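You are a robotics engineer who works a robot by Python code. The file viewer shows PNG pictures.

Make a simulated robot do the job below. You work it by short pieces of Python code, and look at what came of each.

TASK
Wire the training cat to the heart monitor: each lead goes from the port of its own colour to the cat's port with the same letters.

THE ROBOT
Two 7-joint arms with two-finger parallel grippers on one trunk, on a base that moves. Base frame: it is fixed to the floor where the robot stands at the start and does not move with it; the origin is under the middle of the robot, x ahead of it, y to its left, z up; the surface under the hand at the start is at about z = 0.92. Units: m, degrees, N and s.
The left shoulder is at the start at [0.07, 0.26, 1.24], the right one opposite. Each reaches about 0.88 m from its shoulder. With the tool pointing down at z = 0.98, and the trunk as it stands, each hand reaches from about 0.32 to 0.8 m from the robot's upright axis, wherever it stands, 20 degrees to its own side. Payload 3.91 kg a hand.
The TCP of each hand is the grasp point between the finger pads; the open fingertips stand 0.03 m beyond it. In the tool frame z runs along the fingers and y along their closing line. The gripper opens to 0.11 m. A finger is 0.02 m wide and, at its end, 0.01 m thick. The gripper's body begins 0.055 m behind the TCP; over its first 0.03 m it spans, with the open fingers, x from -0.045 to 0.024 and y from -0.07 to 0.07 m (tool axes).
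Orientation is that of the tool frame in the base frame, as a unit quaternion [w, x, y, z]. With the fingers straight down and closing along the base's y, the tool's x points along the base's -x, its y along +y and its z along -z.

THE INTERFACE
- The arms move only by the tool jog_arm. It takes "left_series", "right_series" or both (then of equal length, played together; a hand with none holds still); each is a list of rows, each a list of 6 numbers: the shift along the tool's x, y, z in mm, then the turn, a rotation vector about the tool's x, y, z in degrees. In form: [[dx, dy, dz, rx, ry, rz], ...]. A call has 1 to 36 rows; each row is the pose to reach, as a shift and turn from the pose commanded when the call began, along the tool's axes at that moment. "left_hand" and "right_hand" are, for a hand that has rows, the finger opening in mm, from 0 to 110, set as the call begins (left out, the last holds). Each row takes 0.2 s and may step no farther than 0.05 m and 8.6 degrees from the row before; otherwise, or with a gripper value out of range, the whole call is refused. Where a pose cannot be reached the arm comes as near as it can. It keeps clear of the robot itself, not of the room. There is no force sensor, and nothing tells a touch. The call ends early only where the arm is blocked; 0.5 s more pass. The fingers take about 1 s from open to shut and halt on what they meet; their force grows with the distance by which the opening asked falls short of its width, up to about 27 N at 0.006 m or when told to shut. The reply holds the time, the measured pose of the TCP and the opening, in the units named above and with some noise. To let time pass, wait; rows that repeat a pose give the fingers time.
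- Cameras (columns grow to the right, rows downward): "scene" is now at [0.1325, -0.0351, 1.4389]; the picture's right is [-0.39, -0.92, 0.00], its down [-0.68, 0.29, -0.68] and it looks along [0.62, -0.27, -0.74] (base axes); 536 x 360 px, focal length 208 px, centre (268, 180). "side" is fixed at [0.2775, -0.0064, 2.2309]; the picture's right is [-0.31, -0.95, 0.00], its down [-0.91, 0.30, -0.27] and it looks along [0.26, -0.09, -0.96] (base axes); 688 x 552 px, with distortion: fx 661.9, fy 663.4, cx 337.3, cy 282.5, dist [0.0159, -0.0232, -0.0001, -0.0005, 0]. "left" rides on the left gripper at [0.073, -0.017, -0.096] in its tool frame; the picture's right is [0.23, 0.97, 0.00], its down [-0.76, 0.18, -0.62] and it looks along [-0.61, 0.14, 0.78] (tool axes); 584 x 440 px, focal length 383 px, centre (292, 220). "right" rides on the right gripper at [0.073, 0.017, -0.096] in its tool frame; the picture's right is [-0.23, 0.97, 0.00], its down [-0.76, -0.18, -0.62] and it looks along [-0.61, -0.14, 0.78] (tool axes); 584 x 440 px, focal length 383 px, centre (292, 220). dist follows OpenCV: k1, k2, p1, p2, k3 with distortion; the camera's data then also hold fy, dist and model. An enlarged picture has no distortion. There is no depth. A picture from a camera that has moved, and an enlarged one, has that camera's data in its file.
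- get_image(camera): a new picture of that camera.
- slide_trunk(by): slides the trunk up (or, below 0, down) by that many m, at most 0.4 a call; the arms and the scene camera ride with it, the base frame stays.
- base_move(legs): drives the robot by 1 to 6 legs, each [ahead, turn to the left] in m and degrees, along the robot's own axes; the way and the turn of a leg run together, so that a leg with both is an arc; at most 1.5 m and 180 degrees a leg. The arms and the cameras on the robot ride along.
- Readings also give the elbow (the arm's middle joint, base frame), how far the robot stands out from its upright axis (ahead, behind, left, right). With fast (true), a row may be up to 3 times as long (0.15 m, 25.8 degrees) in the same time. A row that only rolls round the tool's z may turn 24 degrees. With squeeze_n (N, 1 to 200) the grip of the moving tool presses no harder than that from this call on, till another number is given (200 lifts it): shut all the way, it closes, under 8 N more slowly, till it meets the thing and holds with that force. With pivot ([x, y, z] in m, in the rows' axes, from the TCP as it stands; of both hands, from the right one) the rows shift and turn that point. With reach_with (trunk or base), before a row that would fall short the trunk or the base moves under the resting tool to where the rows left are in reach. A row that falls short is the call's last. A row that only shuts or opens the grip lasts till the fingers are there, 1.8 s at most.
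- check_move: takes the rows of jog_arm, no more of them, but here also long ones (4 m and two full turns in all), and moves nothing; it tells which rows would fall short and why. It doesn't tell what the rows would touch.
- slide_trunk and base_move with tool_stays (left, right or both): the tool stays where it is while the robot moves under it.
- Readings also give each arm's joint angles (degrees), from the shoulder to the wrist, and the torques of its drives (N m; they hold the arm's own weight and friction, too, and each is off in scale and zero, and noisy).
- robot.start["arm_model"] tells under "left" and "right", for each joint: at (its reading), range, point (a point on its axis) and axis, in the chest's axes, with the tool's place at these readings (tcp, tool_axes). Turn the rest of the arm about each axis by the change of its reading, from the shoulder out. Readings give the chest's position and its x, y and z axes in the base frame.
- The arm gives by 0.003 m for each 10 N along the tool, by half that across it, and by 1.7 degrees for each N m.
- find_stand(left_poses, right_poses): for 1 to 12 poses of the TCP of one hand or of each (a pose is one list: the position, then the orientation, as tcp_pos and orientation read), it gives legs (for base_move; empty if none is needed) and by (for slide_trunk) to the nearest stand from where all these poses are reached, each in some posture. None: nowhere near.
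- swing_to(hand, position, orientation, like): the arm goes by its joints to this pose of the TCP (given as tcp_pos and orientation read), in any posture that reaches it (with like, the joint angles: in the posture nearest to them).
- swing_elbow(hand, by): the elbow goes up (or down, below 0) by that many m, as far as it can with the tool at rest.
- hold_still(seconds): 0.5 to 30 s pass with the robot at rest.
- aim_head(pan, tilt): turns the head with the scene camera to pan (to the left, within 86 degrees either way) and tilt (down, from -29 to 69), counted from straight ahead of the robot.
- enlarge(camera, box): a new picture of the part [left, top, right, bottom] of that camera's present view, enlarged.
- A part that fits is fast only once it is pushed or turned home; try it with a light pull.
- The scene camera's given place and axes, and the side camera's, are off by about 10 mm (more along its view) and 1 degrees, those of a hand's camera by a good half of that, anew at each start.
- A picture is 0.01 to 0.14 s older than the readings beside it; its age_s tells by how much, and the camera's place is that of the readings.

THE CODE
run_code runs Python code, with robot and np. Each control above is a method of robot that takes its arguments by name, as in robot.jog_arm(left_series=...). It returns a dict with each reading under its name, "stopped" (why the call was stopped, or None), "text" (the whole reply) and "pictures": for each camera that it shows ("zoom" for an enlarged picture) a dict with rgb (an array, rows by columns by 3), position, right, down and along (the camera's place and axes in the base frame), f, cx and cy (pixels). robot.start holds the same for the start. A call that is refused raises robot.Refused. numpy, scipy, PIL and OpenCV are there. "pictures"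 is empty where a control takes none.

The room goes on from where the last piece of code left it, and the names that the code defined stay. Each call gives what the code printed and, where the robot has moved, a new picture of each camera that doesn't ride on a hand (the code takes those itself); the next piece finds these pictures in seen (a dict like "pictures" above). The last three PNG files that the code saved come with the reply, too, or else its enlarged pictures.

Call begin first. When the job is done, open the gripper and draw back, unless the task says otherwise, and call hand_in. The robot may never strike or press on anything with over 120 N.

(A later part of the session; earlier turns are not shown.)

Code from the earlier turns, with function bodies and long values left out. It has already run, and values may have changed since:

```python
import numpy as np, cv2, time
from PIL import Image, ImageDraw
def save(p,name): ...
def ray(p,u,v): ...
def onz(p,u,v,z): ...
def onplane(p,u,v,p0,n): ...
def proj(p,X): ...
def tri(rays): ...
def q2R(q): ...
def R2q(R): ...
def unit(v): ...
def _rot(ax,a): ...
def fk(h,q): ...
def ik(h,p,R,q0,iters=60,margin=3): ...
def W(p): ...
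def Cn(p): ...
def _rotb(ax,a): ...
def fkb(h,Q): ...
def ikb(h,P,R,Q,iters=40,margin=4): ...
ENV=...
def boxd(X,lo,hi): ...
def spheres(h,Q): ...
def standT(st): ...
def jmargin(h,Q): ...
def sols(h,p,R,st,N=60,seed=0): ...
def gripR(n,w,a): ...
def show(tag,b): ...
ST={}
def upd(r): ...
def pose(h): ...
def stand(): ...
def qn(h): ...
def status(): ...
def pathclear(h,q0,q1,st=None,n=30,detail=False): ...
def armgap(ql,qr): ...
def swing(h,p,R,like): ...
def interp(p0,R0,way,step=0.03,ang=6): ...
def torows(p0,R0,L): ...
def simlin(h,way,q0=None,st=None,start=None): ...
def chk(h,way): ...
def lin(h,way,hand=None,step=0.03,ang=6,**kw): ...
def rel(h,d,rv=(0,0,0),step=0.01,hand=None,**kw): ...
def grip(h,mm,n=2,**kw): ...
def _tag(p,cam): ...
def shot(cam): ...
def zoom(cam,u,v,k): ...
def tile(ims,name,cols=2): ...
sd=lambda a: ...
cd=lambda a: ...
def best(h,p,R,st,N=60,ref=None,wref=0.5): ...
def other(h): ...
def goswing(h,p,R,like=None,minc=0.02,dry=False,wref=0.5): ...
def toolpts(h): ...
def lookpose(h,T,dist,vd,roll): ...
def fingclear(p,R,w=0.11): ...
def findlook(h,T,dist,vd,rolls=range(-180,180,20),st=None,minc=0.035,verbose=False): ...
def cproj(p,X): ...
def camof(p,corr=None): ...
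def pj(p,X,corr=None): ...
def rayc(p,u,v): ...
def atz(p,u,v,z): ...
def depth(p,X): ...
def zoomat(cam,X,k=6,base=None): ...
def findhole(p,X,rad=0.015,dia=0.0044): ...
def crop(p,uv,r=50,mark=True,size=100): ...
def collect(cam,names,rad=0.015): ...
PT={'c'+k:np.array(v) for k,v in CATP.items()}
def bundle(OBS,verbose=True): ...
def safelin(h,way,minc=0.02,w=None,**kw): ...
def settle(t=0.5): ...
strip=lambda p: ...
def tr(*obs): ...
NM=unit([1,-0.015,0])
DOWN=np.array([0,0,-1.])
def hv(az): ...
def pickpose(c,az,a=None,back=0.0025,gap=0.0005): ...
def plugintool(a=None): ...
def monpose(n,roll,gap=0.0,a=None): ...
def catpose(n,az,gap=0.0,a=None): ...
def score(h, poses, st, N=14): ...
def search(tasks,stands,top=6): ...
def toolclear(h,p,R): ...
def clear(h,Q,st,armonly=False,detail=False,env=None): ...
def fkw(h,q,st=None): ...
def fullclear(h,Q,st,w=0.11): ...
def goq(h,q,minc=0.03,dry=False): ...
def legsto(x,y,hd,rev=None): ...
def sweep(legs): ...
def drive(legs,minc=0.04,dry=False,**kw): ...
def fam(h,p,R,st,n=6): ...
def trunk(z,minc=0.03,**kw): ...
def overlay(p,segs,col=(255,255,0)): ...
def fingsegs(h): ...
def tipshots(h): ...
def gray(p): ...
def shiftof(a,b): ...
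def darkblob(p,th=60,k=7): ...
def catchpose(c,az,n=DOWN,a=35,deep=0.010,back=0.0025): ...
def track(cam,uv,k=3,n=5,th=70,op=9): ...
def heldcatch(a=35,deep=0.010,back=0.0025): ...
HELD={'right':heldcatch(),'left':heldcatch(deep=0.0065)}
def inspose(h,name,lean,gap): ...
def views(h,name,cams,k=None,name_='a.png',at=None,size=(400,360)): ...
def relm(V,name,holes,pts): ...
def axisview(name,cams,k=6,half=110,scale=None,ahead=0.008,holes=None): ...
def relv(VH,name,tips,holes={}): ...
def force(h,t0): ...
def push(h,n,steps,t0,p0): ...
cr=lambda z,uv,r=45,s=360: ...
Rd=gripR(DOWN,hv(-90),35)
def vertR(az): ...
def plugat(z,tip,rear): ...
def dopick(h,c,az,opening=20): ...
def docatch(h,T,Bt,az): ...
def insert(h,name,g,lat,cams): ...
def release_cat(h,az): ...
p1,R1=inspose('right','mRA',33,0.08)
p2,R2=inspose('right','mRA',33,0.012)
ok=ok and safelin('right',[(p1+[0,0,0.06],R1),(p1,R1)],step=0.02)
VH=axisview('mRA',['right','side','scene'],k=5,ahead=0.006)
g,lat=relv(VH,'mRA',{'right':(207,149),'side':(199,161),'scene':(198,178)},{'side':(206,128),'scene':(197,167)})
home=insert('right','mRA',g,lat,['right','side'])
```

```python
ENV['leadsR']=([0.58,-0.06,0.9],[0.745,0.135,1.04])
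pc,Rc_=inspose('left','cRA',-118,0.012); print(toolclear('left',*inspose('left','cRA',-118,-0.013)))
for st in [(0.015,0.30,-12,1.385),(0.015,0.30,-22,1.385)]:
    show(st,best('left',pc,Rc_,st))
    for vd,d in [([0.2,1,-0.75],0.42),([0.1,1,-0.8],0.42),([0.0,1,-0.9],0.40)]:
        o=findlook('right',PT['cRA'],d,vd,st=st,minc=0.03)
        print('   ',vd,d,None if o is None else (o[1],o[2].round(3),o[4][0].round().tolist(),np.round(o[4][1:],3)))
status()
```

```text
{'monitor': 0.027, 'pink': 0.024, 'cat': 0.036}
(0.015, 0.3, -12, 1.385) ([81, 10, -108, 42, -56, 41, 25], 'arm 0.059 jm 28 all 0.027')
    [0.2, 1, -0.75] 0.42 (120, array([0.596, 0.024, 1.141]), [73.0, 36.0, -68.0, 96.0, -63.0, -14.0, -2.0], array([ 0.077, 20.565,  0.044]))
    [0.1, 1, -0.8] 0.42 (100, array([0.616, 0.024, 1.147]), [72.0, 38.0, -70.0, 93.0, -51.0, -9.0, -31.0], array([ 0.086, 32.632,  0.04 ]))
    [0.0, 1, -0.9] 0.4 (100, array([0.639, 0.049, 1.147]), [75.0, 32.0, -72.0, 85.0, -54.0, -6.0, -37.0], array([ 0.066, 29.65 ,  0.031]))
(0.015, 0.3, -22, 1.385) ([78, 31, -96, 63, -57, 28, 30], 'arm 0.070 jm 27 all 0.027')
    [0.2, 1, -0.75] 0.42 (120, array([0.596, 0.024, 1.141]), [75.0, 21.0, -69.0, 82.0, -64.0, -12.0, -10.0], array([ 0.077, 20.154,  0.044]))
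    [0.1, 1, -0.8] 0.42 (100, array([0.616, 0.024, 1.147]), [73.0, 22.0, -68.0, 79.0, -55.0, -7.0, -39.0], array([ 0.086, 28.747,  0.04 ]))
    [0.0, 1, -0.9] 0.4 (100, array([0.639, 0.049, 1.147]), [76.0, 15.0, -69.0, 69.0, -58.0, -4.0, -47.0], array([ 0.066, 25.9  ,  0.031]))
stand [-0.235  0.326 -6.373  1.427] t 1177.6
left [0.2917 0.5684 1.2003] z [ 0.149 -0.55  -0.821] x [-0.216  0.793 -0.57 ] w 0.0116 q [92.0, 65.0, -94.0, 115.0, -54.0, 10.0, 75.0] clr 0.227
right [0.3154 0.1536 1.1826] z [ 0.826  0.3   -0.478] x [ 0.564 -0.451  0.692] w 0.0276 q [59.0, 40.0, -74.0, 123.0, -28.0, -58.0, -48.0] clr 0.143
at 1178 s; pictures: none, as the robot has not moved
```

```python
pv,Rv=lookpose('right',PT['cRA'],0.42,[0.1,1,-0.8],100)
safelin('right',[(np.array([0.30,0.02,1.22]),pose('right')[1]),(np.array([0.36,-0.06,1.23]),Rv)],hand=100)
ok=safelin('left',[(np.array([0.35,0.50,1.30]),Rd),(np.array([0.45,0.45,1.27]),Rd),(np.array([0.50,0.42,1.16]),Rd)],step=0.015)
trunk(1.385)
ok=ok and drive([[0.15,0]],minc=0.02)
if ok:
    upd(robot.base_move(legs=[[0.10,-12]],tool_stays='left'))
status(); print(Cn(ST['left_elbow']))
```

```text
OFF right 0.0034 0.3 time: 1180.2
left_tcp_pos: [0.5486, 0.3276, 1.2005]
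left_orientation: [0.178, 0.766, 0.569, -0.24]
left_gripper_width: 0.0116
left_joint angles: [92.2, 65.2, -94.2, 115.4, -54.2, 10.3, 74.8]
left_joint torques: [14.65, -0.96, 7.28, -0.89, 0.94, 0.17, -0.02]
left_elbow: [0.5422, 0.7039, 1.4334]
right_tcp_pos: [0.2765, -0.2427, 1.2288]
right_orientation: [-0.259, 0.793, -0.458, 0.306]
right_gripper_
trunk {'left': (0.044, 'fingers'), 'right': (0.087, 'fingers')}
drive [[0.15, 0.0]] -> [-0.086  0.309 -6.369  1.384] {'left': (0.034, 'fingers'), 'right': (0.083, 'fingers')}
 at [-0.091  0.31  -6.447  1.384]
stand [  0.013   0.288 -18.393   1.388] t 1192.3
left [0.6483 0.4027 1.1168] z [ 0.008 -0.576 -0.818] x [ 0.003  0.818 -0.576] w 0.0116 q [85.0, 57.0, -93.0, 95.0, -53.0, 15.0, 60.0] clr 0.042
right [ 0.5171 -0.2148  1.1855] z [ 0.633  0.372 -0.679] x [ 0.672 -0.7    0.243] w 0.1002 q [74.0, 57.0, -69.0, 93.0, -53.0, 4.0, -35.0] clr 0.251
[0.4781 0.7238 1.3674]
at 1192 s; pictures: scene, side
```

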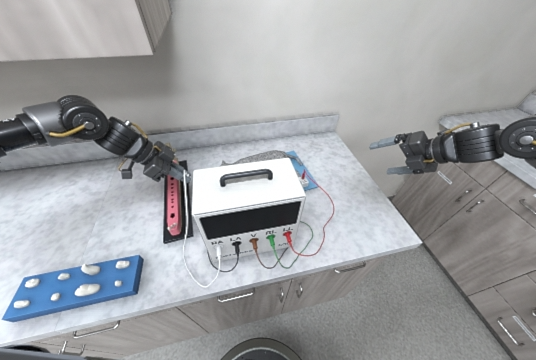

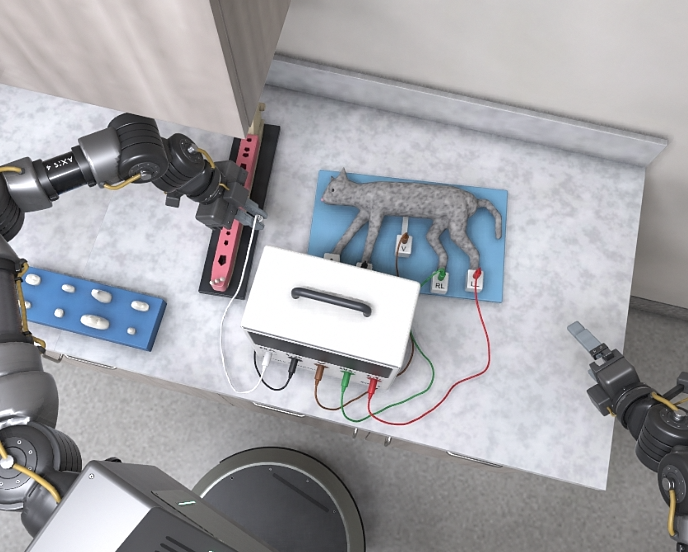

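```python
status()
import inspect
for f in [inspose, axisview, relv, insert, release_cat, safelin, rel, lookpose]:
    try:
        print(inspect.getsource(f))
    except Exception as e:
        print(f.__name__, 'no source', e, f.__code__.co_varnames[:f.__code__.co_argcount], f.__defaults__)
print(PT)
print(HELD)
```

```text
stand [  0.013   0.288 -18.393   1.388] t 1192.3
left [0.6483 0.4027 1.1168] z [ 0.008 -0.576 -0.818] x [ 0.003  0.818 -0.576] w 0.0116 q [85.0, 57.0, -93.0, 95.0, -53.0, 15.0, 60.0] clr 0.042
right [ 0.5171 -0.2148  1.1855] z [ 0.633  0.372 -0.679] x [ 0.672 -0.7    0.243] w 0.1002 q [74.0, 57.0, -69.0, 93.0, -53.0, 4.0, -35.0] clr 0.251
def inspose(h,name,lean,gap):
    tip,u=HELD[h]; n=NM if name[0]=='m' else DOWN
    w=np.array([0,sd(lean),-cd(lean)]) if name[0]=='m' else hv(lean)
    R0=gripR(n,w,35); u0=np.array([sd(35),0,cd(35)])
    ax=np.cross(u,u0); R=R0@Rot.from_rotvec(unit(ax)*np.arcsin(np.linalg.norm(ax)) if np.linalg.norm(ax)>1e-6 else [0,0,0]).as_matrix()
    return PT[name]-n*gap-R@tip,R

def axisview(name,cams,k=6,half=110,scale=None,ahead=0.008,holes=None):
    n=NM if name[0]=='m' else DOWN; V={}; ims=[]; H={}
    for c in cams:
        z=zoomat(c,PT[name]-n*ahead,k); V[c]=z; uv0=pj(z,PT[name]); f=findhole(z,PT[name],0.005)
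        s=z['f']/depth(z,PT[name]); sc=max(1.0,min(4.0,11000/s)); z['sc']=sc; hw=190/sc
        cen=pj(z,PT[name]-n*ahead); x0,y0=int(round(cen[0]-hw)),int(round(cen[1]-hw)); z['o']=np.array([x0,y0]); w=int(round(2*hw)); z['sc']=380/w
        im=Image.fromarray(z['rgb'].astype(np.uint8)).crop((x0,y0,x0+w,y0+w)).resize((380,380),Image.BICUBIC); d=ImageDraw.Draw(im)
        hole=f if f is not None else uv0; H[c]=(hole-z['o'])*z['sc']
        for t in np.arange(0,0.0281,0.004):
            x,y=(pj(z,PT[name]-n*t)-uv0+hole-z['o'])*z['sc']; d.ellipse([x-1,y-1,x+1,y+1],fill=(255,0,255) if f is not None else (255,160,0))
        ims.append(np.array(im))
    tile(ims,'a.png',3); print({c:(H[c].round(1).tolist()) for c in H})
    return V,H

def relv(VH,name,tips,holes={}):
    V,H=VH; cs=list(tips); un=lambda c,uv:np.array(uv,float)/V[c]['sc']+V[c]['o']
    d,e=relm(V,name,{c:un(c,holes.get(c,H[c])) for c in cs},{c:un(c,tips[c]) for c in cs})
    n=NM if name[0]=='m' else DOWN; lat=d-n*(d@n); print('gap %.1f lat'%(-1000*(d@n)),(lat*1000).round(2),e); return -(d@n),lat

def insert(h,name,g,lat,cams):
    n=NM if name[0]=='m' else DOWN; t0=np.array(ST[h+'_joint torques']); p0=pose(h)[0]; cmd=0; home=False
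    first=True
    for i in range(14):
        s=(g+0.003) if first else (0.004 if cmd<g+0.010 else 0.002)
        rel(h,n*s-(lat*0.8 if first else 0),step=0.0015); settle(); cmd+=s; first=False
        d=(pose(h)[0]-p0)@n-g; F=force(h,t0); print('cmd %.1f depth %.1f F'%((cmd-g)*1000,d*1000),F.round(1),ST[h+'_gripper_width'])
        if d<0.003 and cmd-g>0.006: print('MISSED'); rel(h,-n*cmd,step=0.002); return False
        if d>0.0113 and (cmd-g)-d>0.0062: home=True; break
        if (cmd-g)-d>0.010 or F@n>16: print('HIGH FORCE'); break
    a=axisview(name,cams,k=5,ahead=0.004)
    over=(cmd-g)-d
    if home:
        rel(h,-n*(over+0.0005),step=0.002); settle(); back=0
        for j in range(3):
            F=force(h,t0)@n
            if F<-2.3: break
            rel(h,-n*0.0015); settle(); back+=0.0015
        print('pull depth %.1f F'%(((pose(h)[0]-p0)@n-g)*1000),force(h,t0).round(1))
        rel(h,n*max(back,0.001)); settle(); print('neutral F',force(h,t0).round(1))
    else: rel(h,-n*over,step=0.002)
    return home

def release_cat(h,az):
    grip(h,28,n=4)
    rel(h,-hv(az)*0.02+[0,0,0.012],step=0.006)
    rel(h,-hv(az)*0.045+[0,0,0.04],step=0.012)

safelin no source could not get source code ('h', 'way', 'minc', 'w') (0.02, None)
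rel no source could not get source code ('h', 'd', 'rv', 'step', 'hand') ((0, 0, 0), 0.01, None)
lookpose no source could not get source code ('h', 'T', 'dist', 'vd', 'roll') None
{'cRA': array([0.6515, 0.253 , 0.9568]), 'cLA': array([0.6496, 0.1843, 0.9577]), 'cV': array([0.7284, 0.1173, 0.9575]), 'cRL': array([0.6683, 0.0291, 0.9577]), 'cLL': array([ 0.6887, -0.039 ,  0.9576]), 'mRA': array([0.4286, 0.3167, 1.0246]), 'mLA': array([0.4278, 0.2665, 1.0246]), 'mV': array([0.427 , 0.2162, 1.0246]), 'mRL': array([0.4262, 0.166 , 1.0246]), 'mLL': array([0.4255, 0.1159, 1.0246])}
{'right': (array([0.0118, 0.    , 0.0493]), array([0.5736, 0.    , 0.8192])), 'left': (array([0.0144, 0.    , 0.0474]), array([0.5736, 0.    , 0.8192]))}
at 1192 s; pictures: none, as the robot has not moved
```

```python
a=shot('scene'); b=shot('left'); c=shot('side')
Image.fromarray(a['rgb'].astype(np.uint8)).resize((1072,720),Image.BICUBIC).save('s.png')
Image.fromarray(b['rgb'].astype(np.uint8)).save('l.png')
Image.fromarray(c['rgb'].astype(np.uint8)).save('d.png')
pc,Rc_=inspose('left','cRA',-118,0.012); print(pc,Rc_)
```

```text
[0.6587 0.2666 1.0159] [[ 0.3846  0.8829 -0.2693]
 [ 0.7233 -0.4695 -0.5064]
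 [-0.5736 -0.     -0.8192]]
at 1192 s; pictures: s.png, l.png, d.png
```

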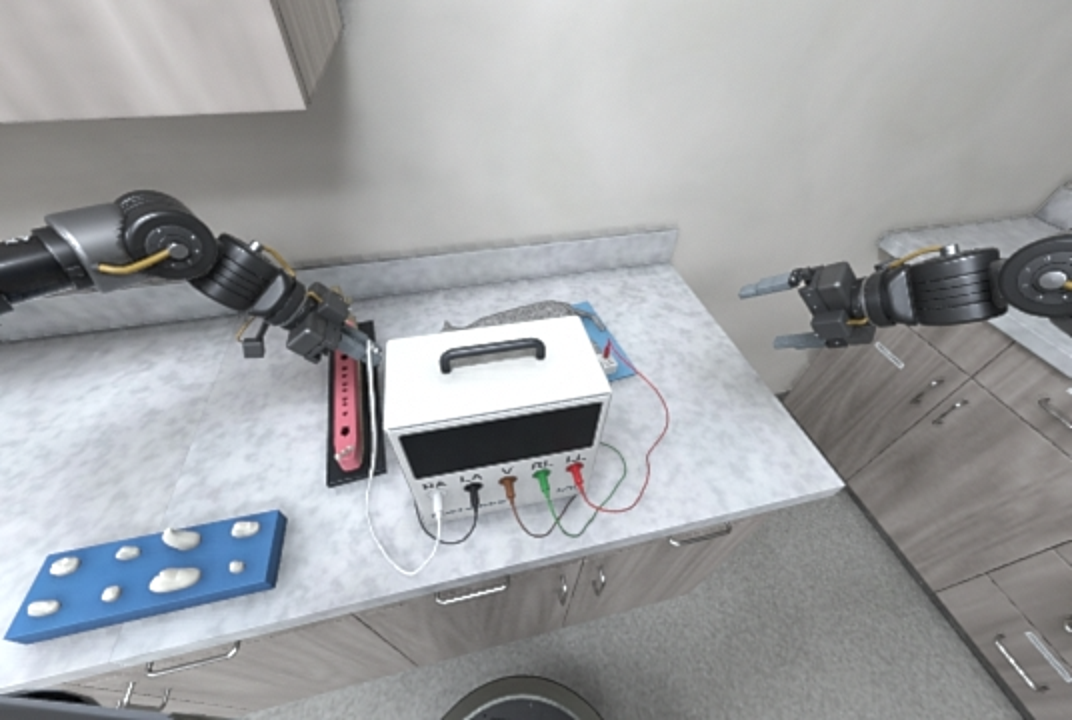

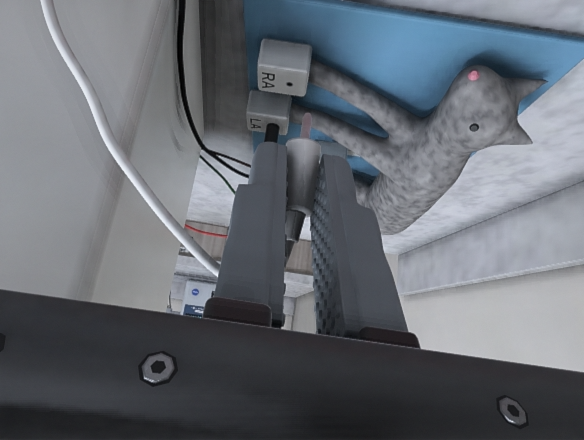

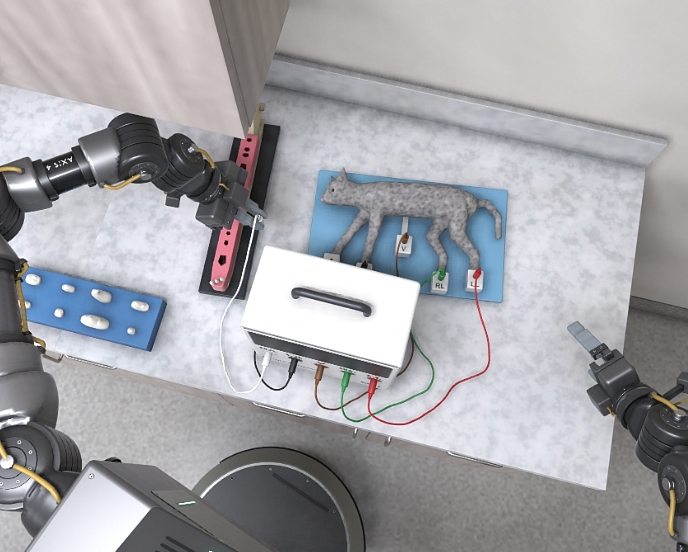

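```python
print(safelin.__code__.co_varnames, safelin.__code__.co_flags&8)
ok=safelin('left',[(np.array([0.69,0.37,1.09]),Rc_),(pc+[0.01,0.03,0.05],Rc_),(pc+[0,0,0.015],Rc_)],minc=0.012,step=0.012)
print(ok); status()
b=shot('left'); Image.fromarray(b['rgb'].astype(np.uint8)).save('l.png')
```

```text
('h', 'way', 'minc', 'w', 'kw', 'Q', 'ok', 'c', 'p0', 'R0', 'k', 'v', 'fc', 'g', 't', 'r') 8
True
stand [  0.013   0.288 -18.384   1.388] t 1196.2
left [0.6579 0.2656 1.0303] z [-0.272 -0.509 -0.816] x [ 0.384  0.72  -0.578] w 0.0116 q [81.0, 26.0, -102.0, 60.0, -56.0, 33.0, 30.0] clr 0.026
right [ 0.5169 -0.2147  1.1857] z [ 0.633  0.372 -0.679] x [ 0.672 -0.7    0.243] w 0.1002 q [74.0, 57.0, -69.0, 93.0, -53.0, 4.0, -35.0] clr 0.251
at 1196 s; pictures: scene, side, l.png
```

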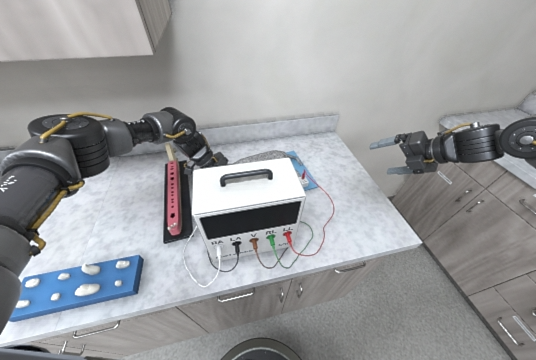

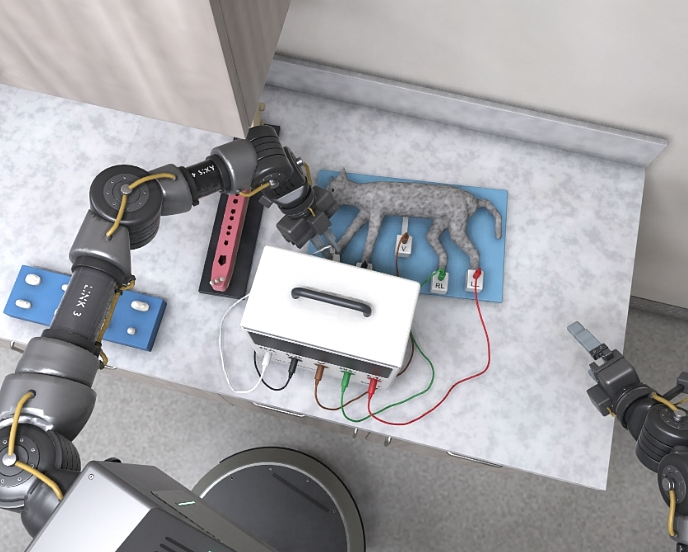

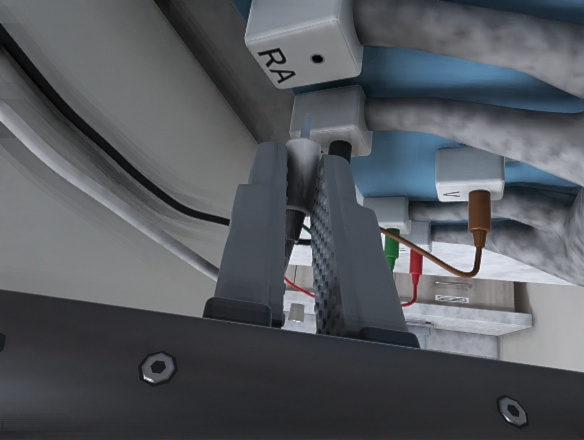

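```python
print(pv)
ok=safelin('right',[(pv+[-0.02,-0.06,0.03],Rv),(pv,Rv)]); print(ok)
rel('left',pc-pose('left')[0],step=0.005); settle()
VH=axisview('cRA',['left','right'],k=5,ahead=0.012)
status()
```

```text
[0.6163 0.0245 1.1467]
OFF right 0.0051 0.2 time: 1199.3
left_tcp_pos: [0.6992, -0.1235, 1.0299]
left_orientation: [0.078, 0.921, 0.246, -0.293]
left_gripper_width: 0.0116
left_joint angles: [81.3, 26.1, -102.1, 59.4, -55.9, 32.8, 29.6]
left_joint torques: [24.32, 0.21, 5.58, -1.45, 0.35, 0.66, -0.09]
left_elbow: [0.7367, 0.1683, 1.328]
right_tcp_pos: [0.5392, -0.3023, 1.1457]
right_orientation: [-0.259, 0.794, -0.456, 0.308]
right_gripper_
True
{'left': [195.9, 62.6], 'right': [286.7, 153.0]}
stand [  0.013   0.288 -18.388   1.388] t 1201.0
left [0.6601 0.2673 1.0165] z [-0.272 -0.509 -0.816] x [ 0.384  0.72  -0.578] w 0.0116 q [80.0, 25.0, -103.0, 57.0, -55.0, 33.0, 28.0] clr 0.028
right [0.6173 0.0288 1.1457] z [ 0.546  0.496 -0.675] x [ 0.803 -0.541  0.252] w 0.1002 q [74.0, 27.0, -73.0, 85.0, -51.0, -8.0, -34.0] clr 0.037
at 1201 s; pictures: scene, side, a.png
```

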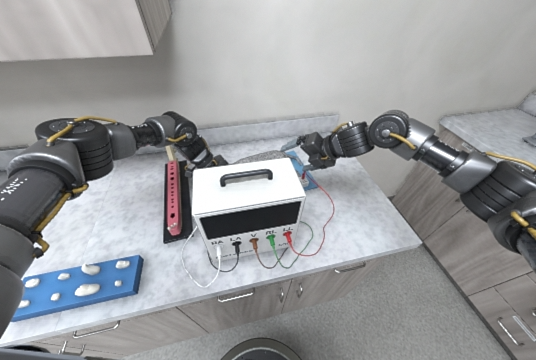

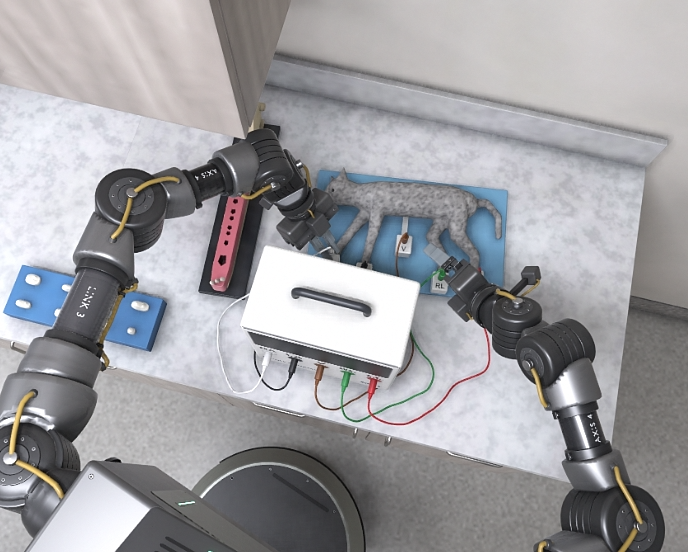

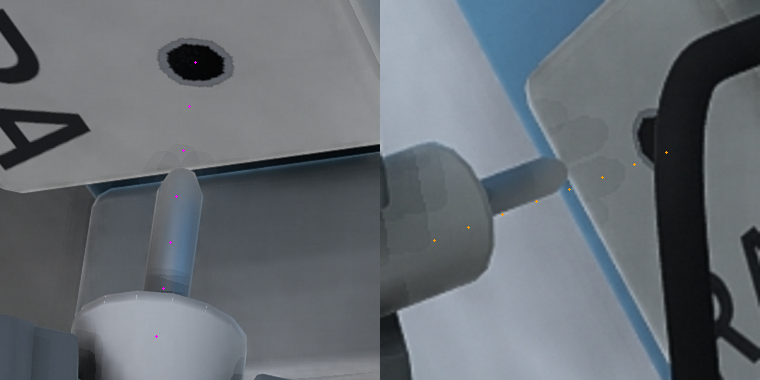

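```python
rel('right',np.array([0.008,0,0.025]),step=0.01); settle()
VH=axisview('cRA',['left','right'],k=5,ahead=0.008)
r=shot('right'); Image.fromarray(r['rgb'].astype(np.uint8)).save('r.png')
status()
```

```text
{'left': [188.6, 107.5], 'right': [231.7, 153.1]}
stand [  0.013   0.288 -18.388   1.39 ] t 1203.0
left [0.6601 0.2673 1.0165] z [-0.272 -0.509 -0.816] x [ 0.384  0.72  -0.578] w 0.0116 q [80.0, 25.0, -103.0, 57.0, -55.0, 33.0, 28.0] clr 0.028
right [0.6255 0.027  1.1711] z [ 0.546  0.496 -0.675] x [ 0.803 -0.541  0.252] w 0.1002 q [77.0, 26.0, -74.0, 84.0, -52.0, -6.0, -32.0] clr 0.057
at 1203 s; pictures: scene, side, a.png, r.png
```

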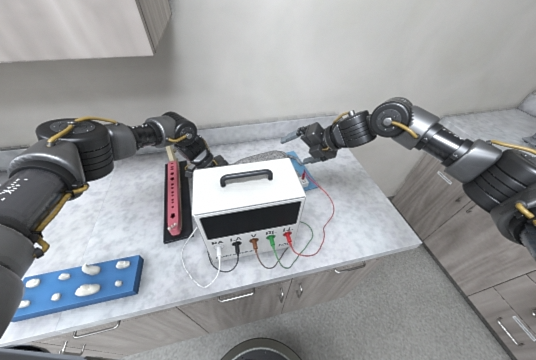

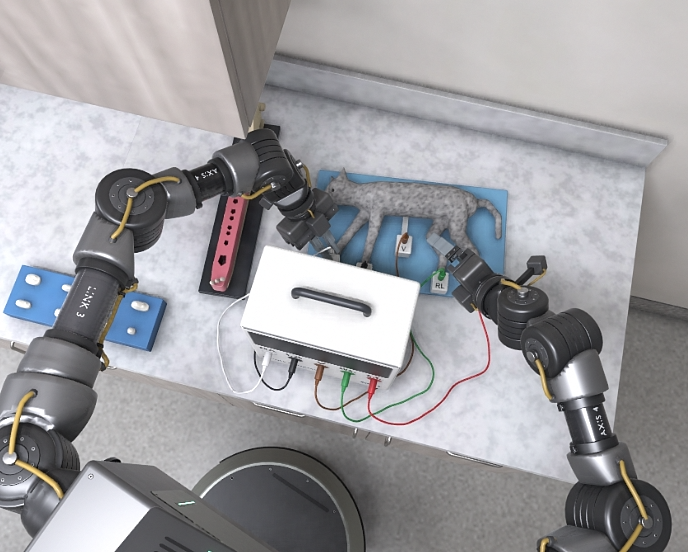

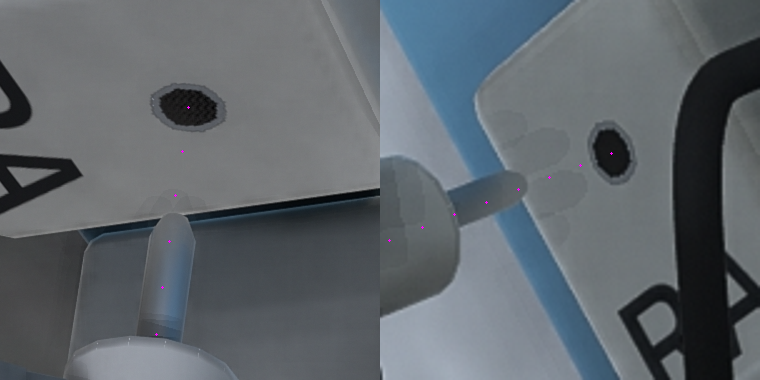

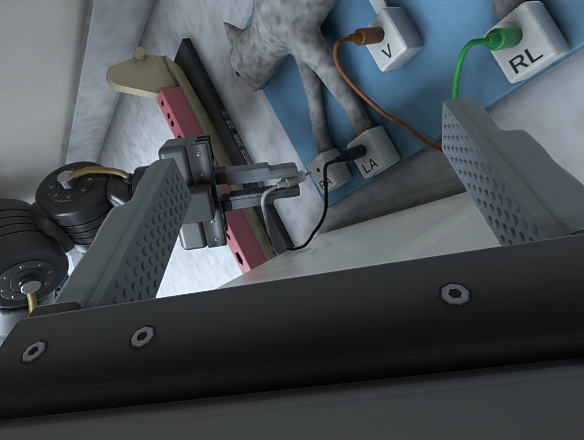

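```python
g,lat=relv(VH,'cRA',{'left':(175,214),'right':(146,181)})
rel('left',DOWN*(g-0.003)-lat,step=0.003); settle(); VH=axisview('cRA',['left','right'],k=5,ahead=0.006)
```

```text
gap 10.1 lat [0.43 0.77 0.  ] [0.03, 0.11]
{'left': [171.7, 117.6], 'right': [216.9, 157.7]}
at 1204 s; pictures: scene, side, a.png
```

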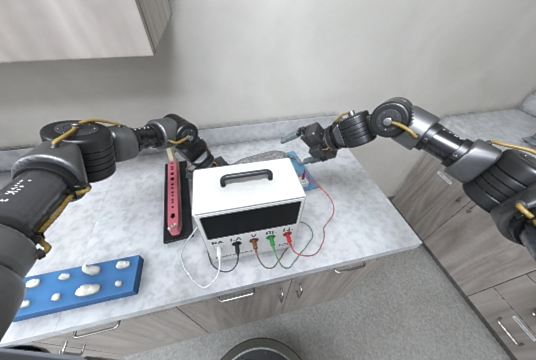

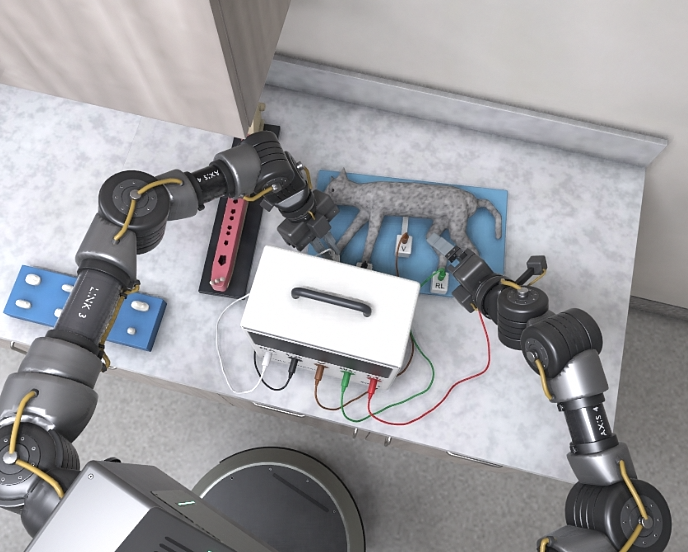

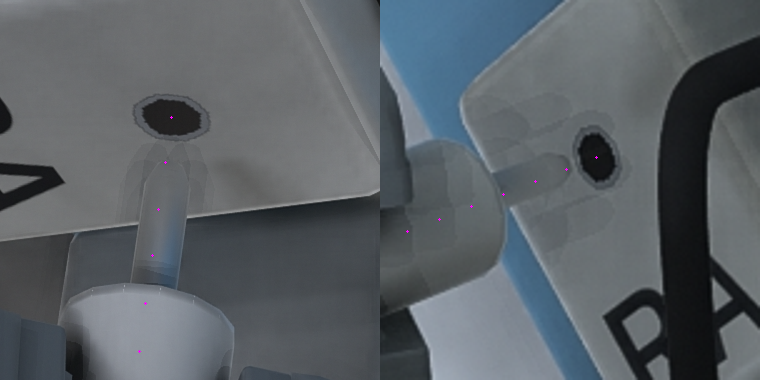

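```python
g,lat=relv(VH,'cRA',{'left':(170,141),'right':(190,163)})
if np.linalg.norm(lat)<0.0009:
    home=insert('left','cRA',g,lat,['left','right']); print(home)
```

```text
gap 2.6 lat [0.41 0.75 0.  ] [0.03, 0.1]
cmd 3.0 depth 4.0 F [-0.4 -1.4 -0.5] 0.0116
cmd 7.0 depth 5.2 F [-1.7 -2.3 -4.3] 0.0116
cmd 11.0 depth 8.5 F [-1.7 -2.2 -5.2] 0.0116
cmd 13.0 depth 10.1 F [-1.1 -1.2 -6.6] 0.0116
cmd 15.0 depth 9.8 F [-2.5 -1.2 -9.3] 0.0116
cmd 17.0 depth 11.5 F [ -0.7  -1.5 -11.1] 0.0116
cmd 19.0 depth 16.1 F [-0.6 -0.9 -8.5] 0.0116
cmd 21.0 depth 16.4 F [ -0.4  -1.3 -13.9] 0.0116
cmd 23.0 depth 16.4 F [ -0.1  -1.6 -16. ] 0.0116
{'left': [196.9, 141.0], 'right': [221.7, 177.8]}
pull depth 16.3 F [-1.2  0.2  6.7]
neutral F [-1.7  0.1 -0.7]
True
at 1220 s; pictures: scene, side, a.png
```

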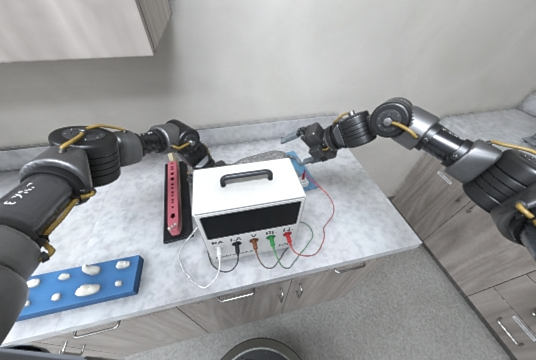

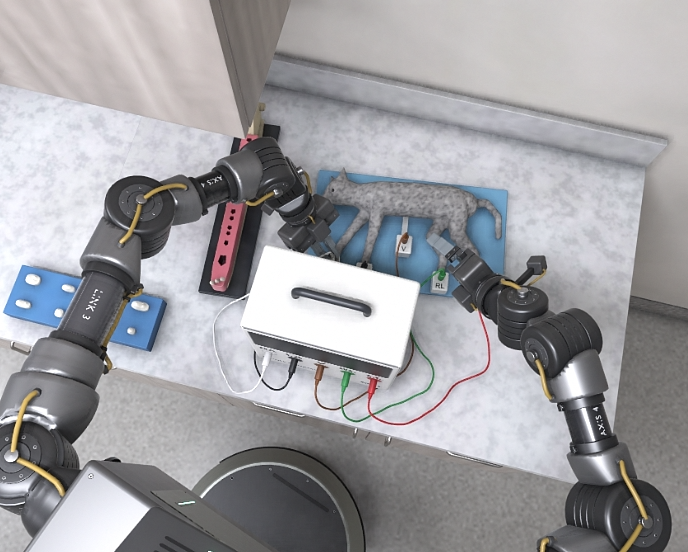

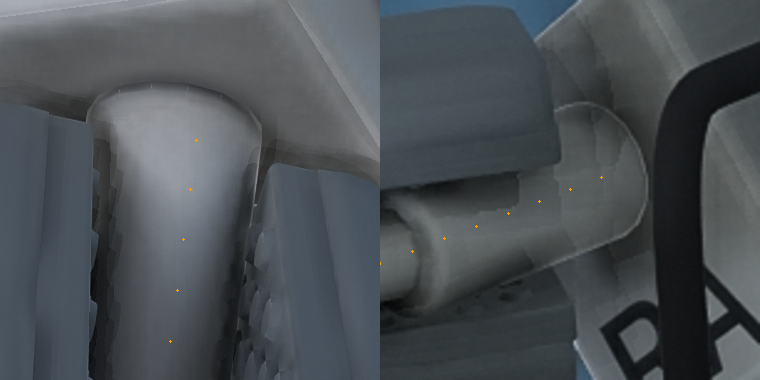

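```python
release_cat('left',-118); settle(); status()
b=shot('left'); Image.fromarray(b['rgb'].astype(np.uint8)).save('l.png')
r=shot('right'); Image.fromarray(r['rgb'].astype(np.uint8)).save('r.png')
```

```text
stand [  0.012   0.288 -18.384   1.392] t 1224.9
left [0.6888 0.3236 1.0436] z [-0.271 -0.507 -0.819] x [ 0.388  0.721 -0.574] w 0.0285 q [85.0, 29.0, -109.0, 54.0, -56.0, 41.0, 24.0] clr 0.045
right [0.6248 0.0267 1.1709] z [ 0.546  0.496 -0.675] x [ 0.803 -0.541  0.252] w 0.1002 q [77.0, 26.0, -74.0, 84.0, -52.0, -6.0, -32.0] clr 0.057
at 1225 s; pictures: scene, side, l.png, r.png
```

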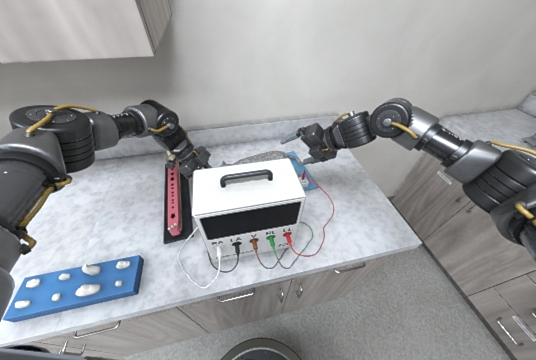

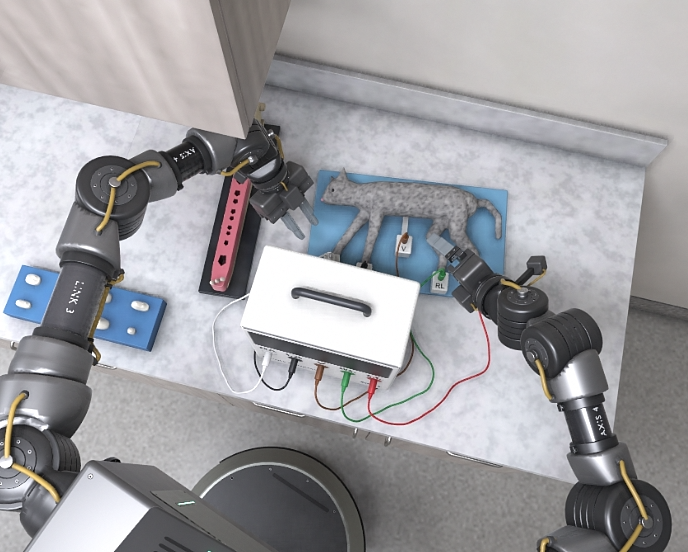

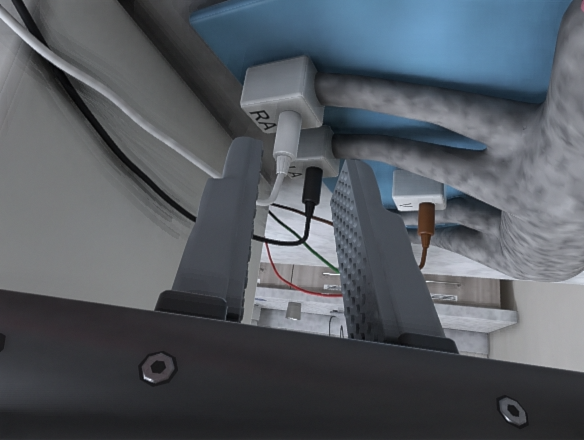

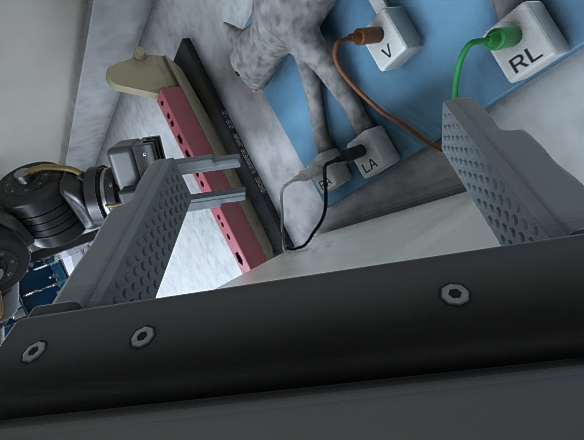

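```python
ims=[]
def crop(z,X,half=0.03):
    s=z['f']/depth(z,X); c=pj(z,X); h=half*s
    return np.array(Image.fromarray(z['rgb'].astype(np.uint8)).crop((int(c[0]-h),int(c[1]-h),int(c[0]+h),int(c[1]+h))).resize((380,380),Image.BICUBIC))
for cam,n in [('left','cRA'),('left','cLA'),('left','cV'),('right','cLA'),('right','cV'),('right','cRL')]:
    z=zoomat(cam,PT[n]+[0,0,0.008],3); ims.append(crop(z,PT[n]+[0,0,0.008]))
tile(ims,'c.png',3)
ok=safelin('left',[(np.array([0.69,0.37,1.10]),Rc_),(np.array([0.648,0.42,1.16]),Rd)],minc=0.012); print(ok)
pv2,Rv2=lookpose('right',(PT['cLL']+PT['cRL'])/2,0.30,[0.5,0.7,-0.65],100); print(pv2,Rv2)
status()
```

```text
NOT MOVED True {'cabinet': -0.003, 'cabhandle': 0.044} fing 0.063 gap 0.317 [ 89.  59. -90.  96. -59.  19.  60.] every row is in reach
False
[ 0.5872 -0.1116  1.0693] [[ 0.4262 -0.5383  0.727 ]
 [-0.8725 -0.457   0.1731]
 [ 0.239  -0.7081 -0.6644]]
stand [  0.012   0.288 -18.384   1.392] t 1224.9
left [0.6888 0.3236 1.0436] z [-0.271 -0.507 -0.819] x [ 0.388  0.721 -0.574] w 0.0285 q [85.0, 29.0, -109.0, 54.0, -56.0, 41.0, 24.0] clr 0.045
right [0.6248 0.0267 1.1709] z [ 0.546  0.496 -0.675] x [ 0.803 -0.541  0.252] w 0.1002 q [77.0, 26.0, -74.0, 84.0, -52.0, -6.0, -32.0] clr 0.057
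at 1225 s; pictures: scene, side, c.png
```

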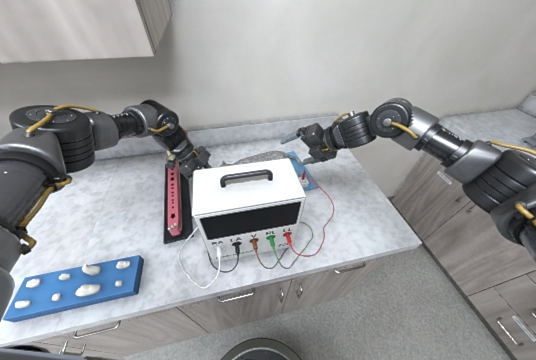

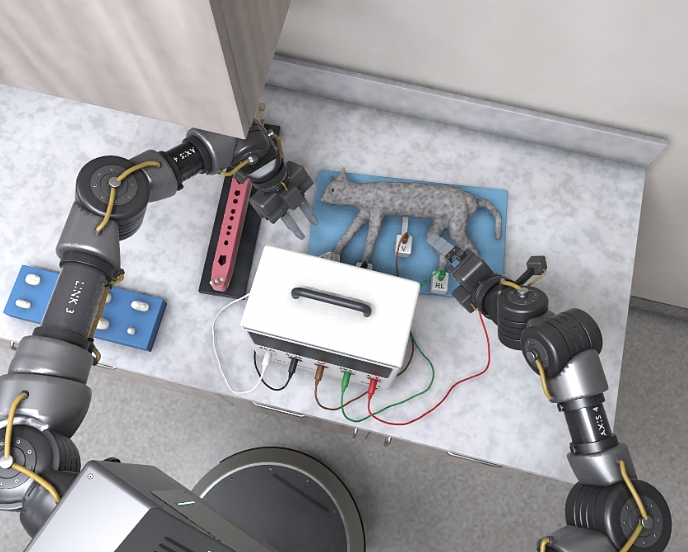

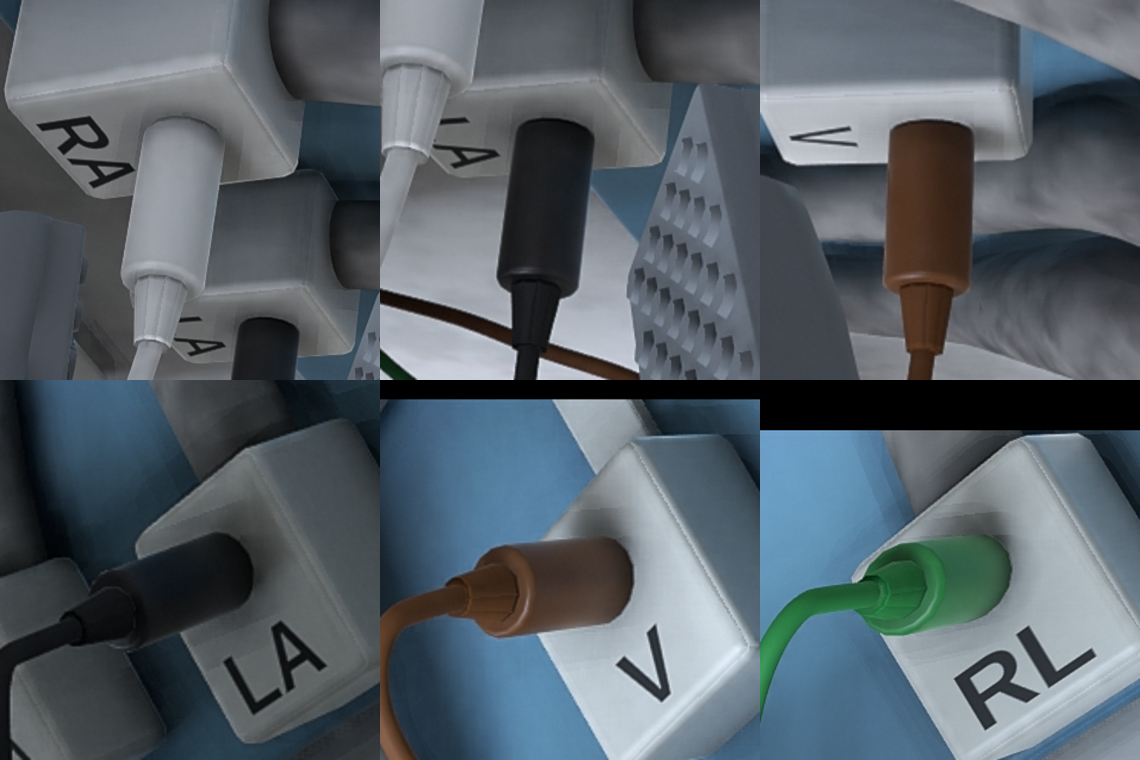

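```python
ok=safelin('left',[(np.array([0.69,0.37,1.09]),Rc_),(np.array([0.648,0.403,1.117]),Rd)],minc=0.012); print(ok)
pv2,Rv2=lookpose('right',(PT['cLL']+PT['cRL'])/2,0.36,[0.5,0.7,-0.6],100); print(pv2,Rv2)
ok=safelin('right',[(np.array([0.58,-0.09,1.17]),Rv),(pv2,Rv2)],minc=0.03); print(ok); settle()
ims=[]
for cam,n in [('right','cLL'),('right','cRL'),('right','cV')]:
    z=zoomat(cam,PT[n]+[0,0,0.008],4); ims.append(crop(z,PT[n]+[0,0,0.008]))
tile(ims,'c.png',3)
r=shot('right'); Image.fromarray(r['rgb'].astype(np.uint8)).save('r.png')
status()
```

```text
True
[ 0.5562 -0.1551  1.0982] [[ 0.4211 -0.5223  0.7415]
 [-0.8796 -0.4347  0.1934]
 [ 0.2213 -0.7336 -0.6425]]
True
stand [  0.012   0.288 -18.388   1.392] t 1231.0
left [0.6486 0.4035 1.1151] z [-0.    -0.572 -0.821] x [-0.001  0.821 -0.572] w 0.0285 q [83.0, 56.0, -90.0, 94.0, -55.0, 15.0, 59.0] clr 0.041
right [ 0.5562 -0.1576  1.1   ] z [ 0.738  0.193 -0.646] x [ 0.425 -0.877  0.224] w 0.1002 q [61.0, 48.0, -68.0, 97.0, -38.0, -21.0, -24.0] clr 0.146
at 1231 s; pictures: scene, side, c.png, r.png
```

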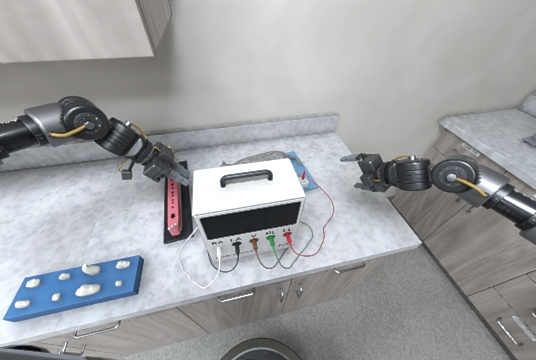

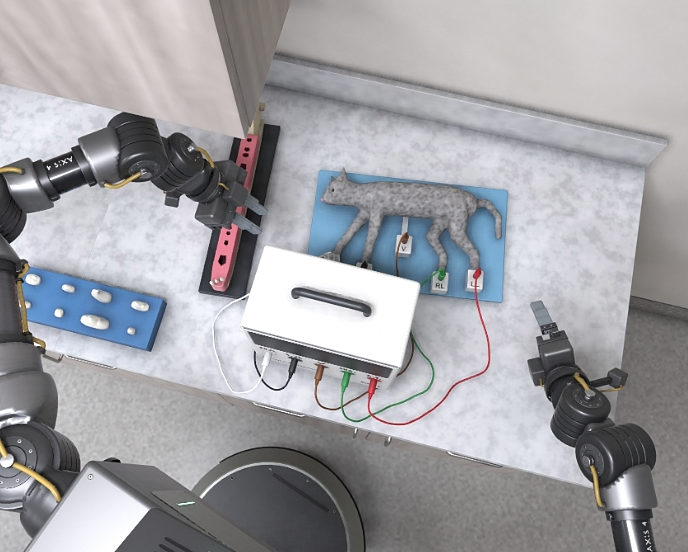

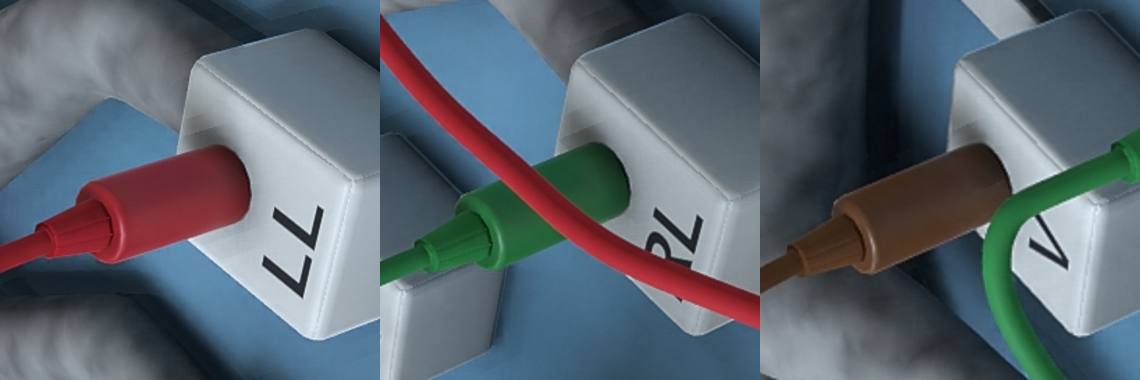

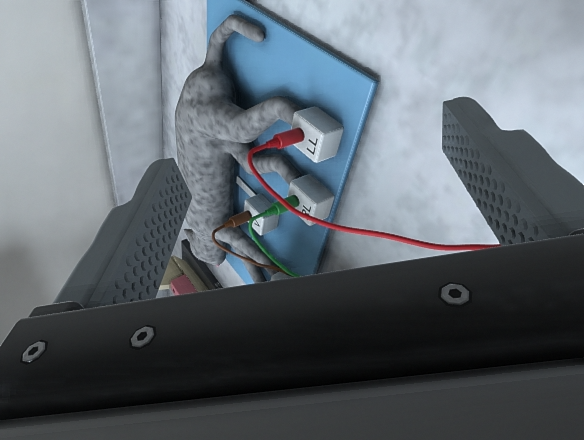

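```python
z=zoomat('scene',PT['mV']+[-0.02,0,0],4); Image.fromarray(z['rgb'].astype(np.uint8)).resize((1072,720),Image.BICUBIC).save('m.png')
z=zoomat('side',PT['mV']+[-0.02,0,0],4); Image.fromarray(z['rgb'].astype(np.uint8)).save('m2.png')
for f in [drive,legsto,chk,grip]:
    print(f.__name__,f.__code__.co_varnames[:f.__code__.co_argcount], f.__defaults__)
print({k:v for k,v in ENV.items()})
print(ST.keys())
```

```text
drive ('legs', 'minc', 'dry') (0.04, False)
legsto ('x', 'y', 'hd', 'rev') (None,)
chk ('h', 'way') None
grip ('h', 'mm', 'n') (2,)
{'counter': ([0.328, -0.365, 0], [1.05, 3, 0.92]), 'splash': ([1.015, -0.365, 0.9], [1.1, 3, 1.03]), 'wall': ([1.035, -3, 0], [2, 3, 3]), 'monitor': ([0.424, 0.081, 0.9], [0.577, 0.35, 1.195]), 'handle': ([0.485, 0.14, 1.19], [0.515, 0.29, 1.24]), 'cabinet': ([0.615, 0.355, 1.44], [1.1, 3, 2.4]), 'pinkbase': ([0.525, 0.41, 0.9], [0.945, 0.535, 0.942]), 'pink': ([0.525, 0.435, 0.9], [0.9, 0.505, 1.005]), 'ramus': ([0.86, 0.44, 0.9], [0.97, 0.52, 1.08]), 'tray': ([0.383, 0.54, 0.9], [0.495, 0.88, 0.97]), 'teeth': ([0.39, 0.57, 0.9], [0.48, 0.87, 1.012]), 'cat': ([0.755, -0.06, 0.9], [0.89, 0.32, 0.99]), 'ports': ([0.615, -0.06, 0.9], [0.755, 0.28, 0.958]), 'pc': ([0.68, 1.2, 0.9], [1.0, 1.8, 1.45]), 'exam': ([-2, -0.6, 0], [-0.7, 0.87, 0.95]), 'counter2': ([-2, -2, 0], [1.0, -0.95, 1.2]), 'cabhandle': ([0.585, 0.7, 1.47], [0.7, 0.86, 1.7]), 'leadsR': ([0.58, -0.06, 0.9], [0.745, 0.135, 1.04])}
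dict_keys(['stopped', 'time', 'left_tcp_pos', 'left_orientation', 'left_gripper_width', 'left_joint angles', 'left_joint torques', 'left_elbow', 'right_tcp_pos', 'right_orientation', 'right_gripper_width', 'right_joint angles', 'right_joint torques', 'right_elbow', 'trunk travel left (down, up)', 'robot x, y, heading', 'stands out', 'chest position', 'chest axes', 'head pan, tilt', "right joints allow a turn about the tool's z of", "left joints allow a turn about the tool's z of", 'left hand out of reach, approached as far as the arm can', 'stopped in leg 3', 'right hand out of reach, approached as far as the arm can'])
at 1231 s; pictures: m.png, m2.png
```

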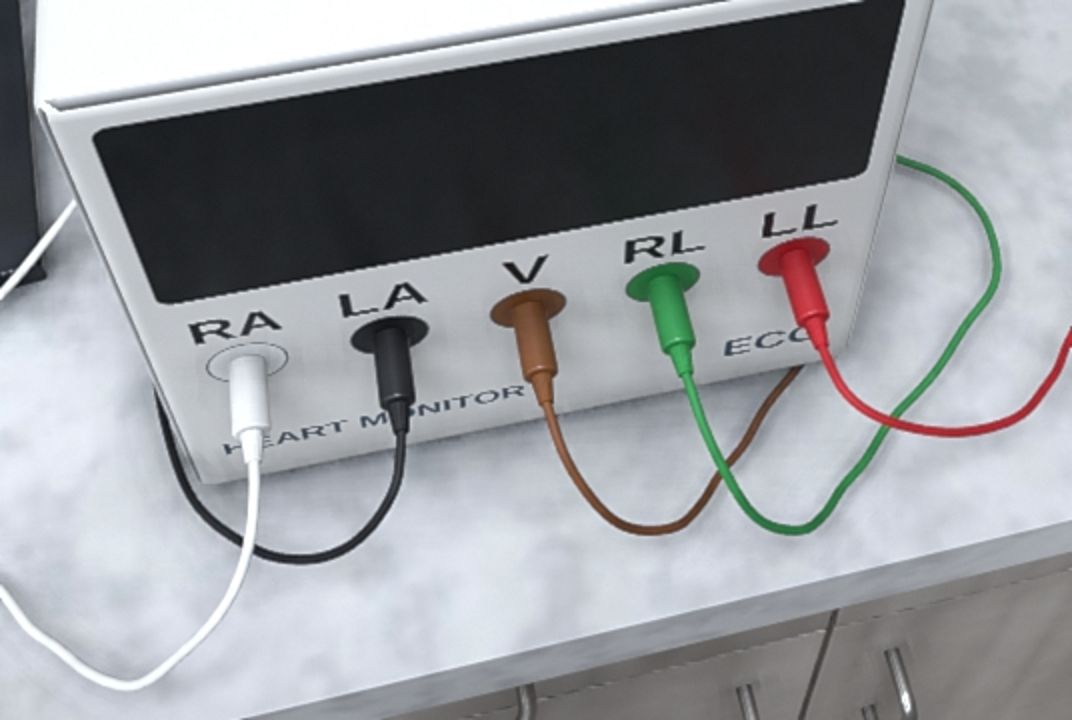

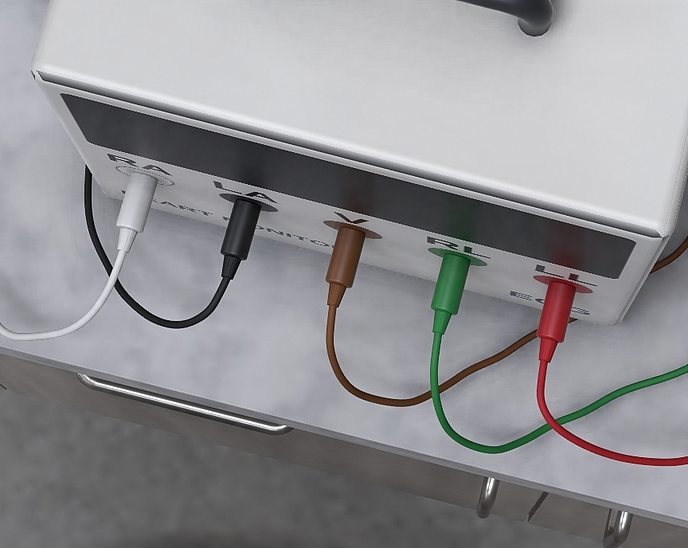

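```python
ok=safelin('left',[(np.array([0.59,0.47,1.13]),Rd),(np.array([0.52,0.52,1.17]),Rd)],minc=0.025); print(ok)
ok2=safelin('right',[(np.array([0.517,-0.215,1.186]),Rv2)],minc=0.03); print(ok2)
if ok: grip('left',90,n=4)
status()
print(drive([[-0.15,0]],0.04,True))
```

```text
True
True
stand [  0.012   0.288 -18.384   1.392] t 1236.5
left [0.5187 0.5207 1.1686] z [ 0.002 -0.572 -0.82 ] x [-0.001  0.82  -0.572] w 0.0896 q [85.0, 83.0, -84.0, 123.0, -60.0, 18.0, 63.0] clr 0.062
right [ 0.5153 -0.2129  1.1851] z [ 0.742  0.195 -0.641] x [ 0.421 -0.88   0.22 ] w 0.1002 q [68.0, 59.0, -64.0, 103.0, -49.0, -13.0, -18.0] clr 0.248
drive [[-0.15, 0.0]] -> [ -0.13    0.335 -18.384   1.392] {'left': (0.062, 'cabhandle'), 'right': (0.197, 'fingers')}
 not moved
False
at 1237 s; pictures: scene, side
```

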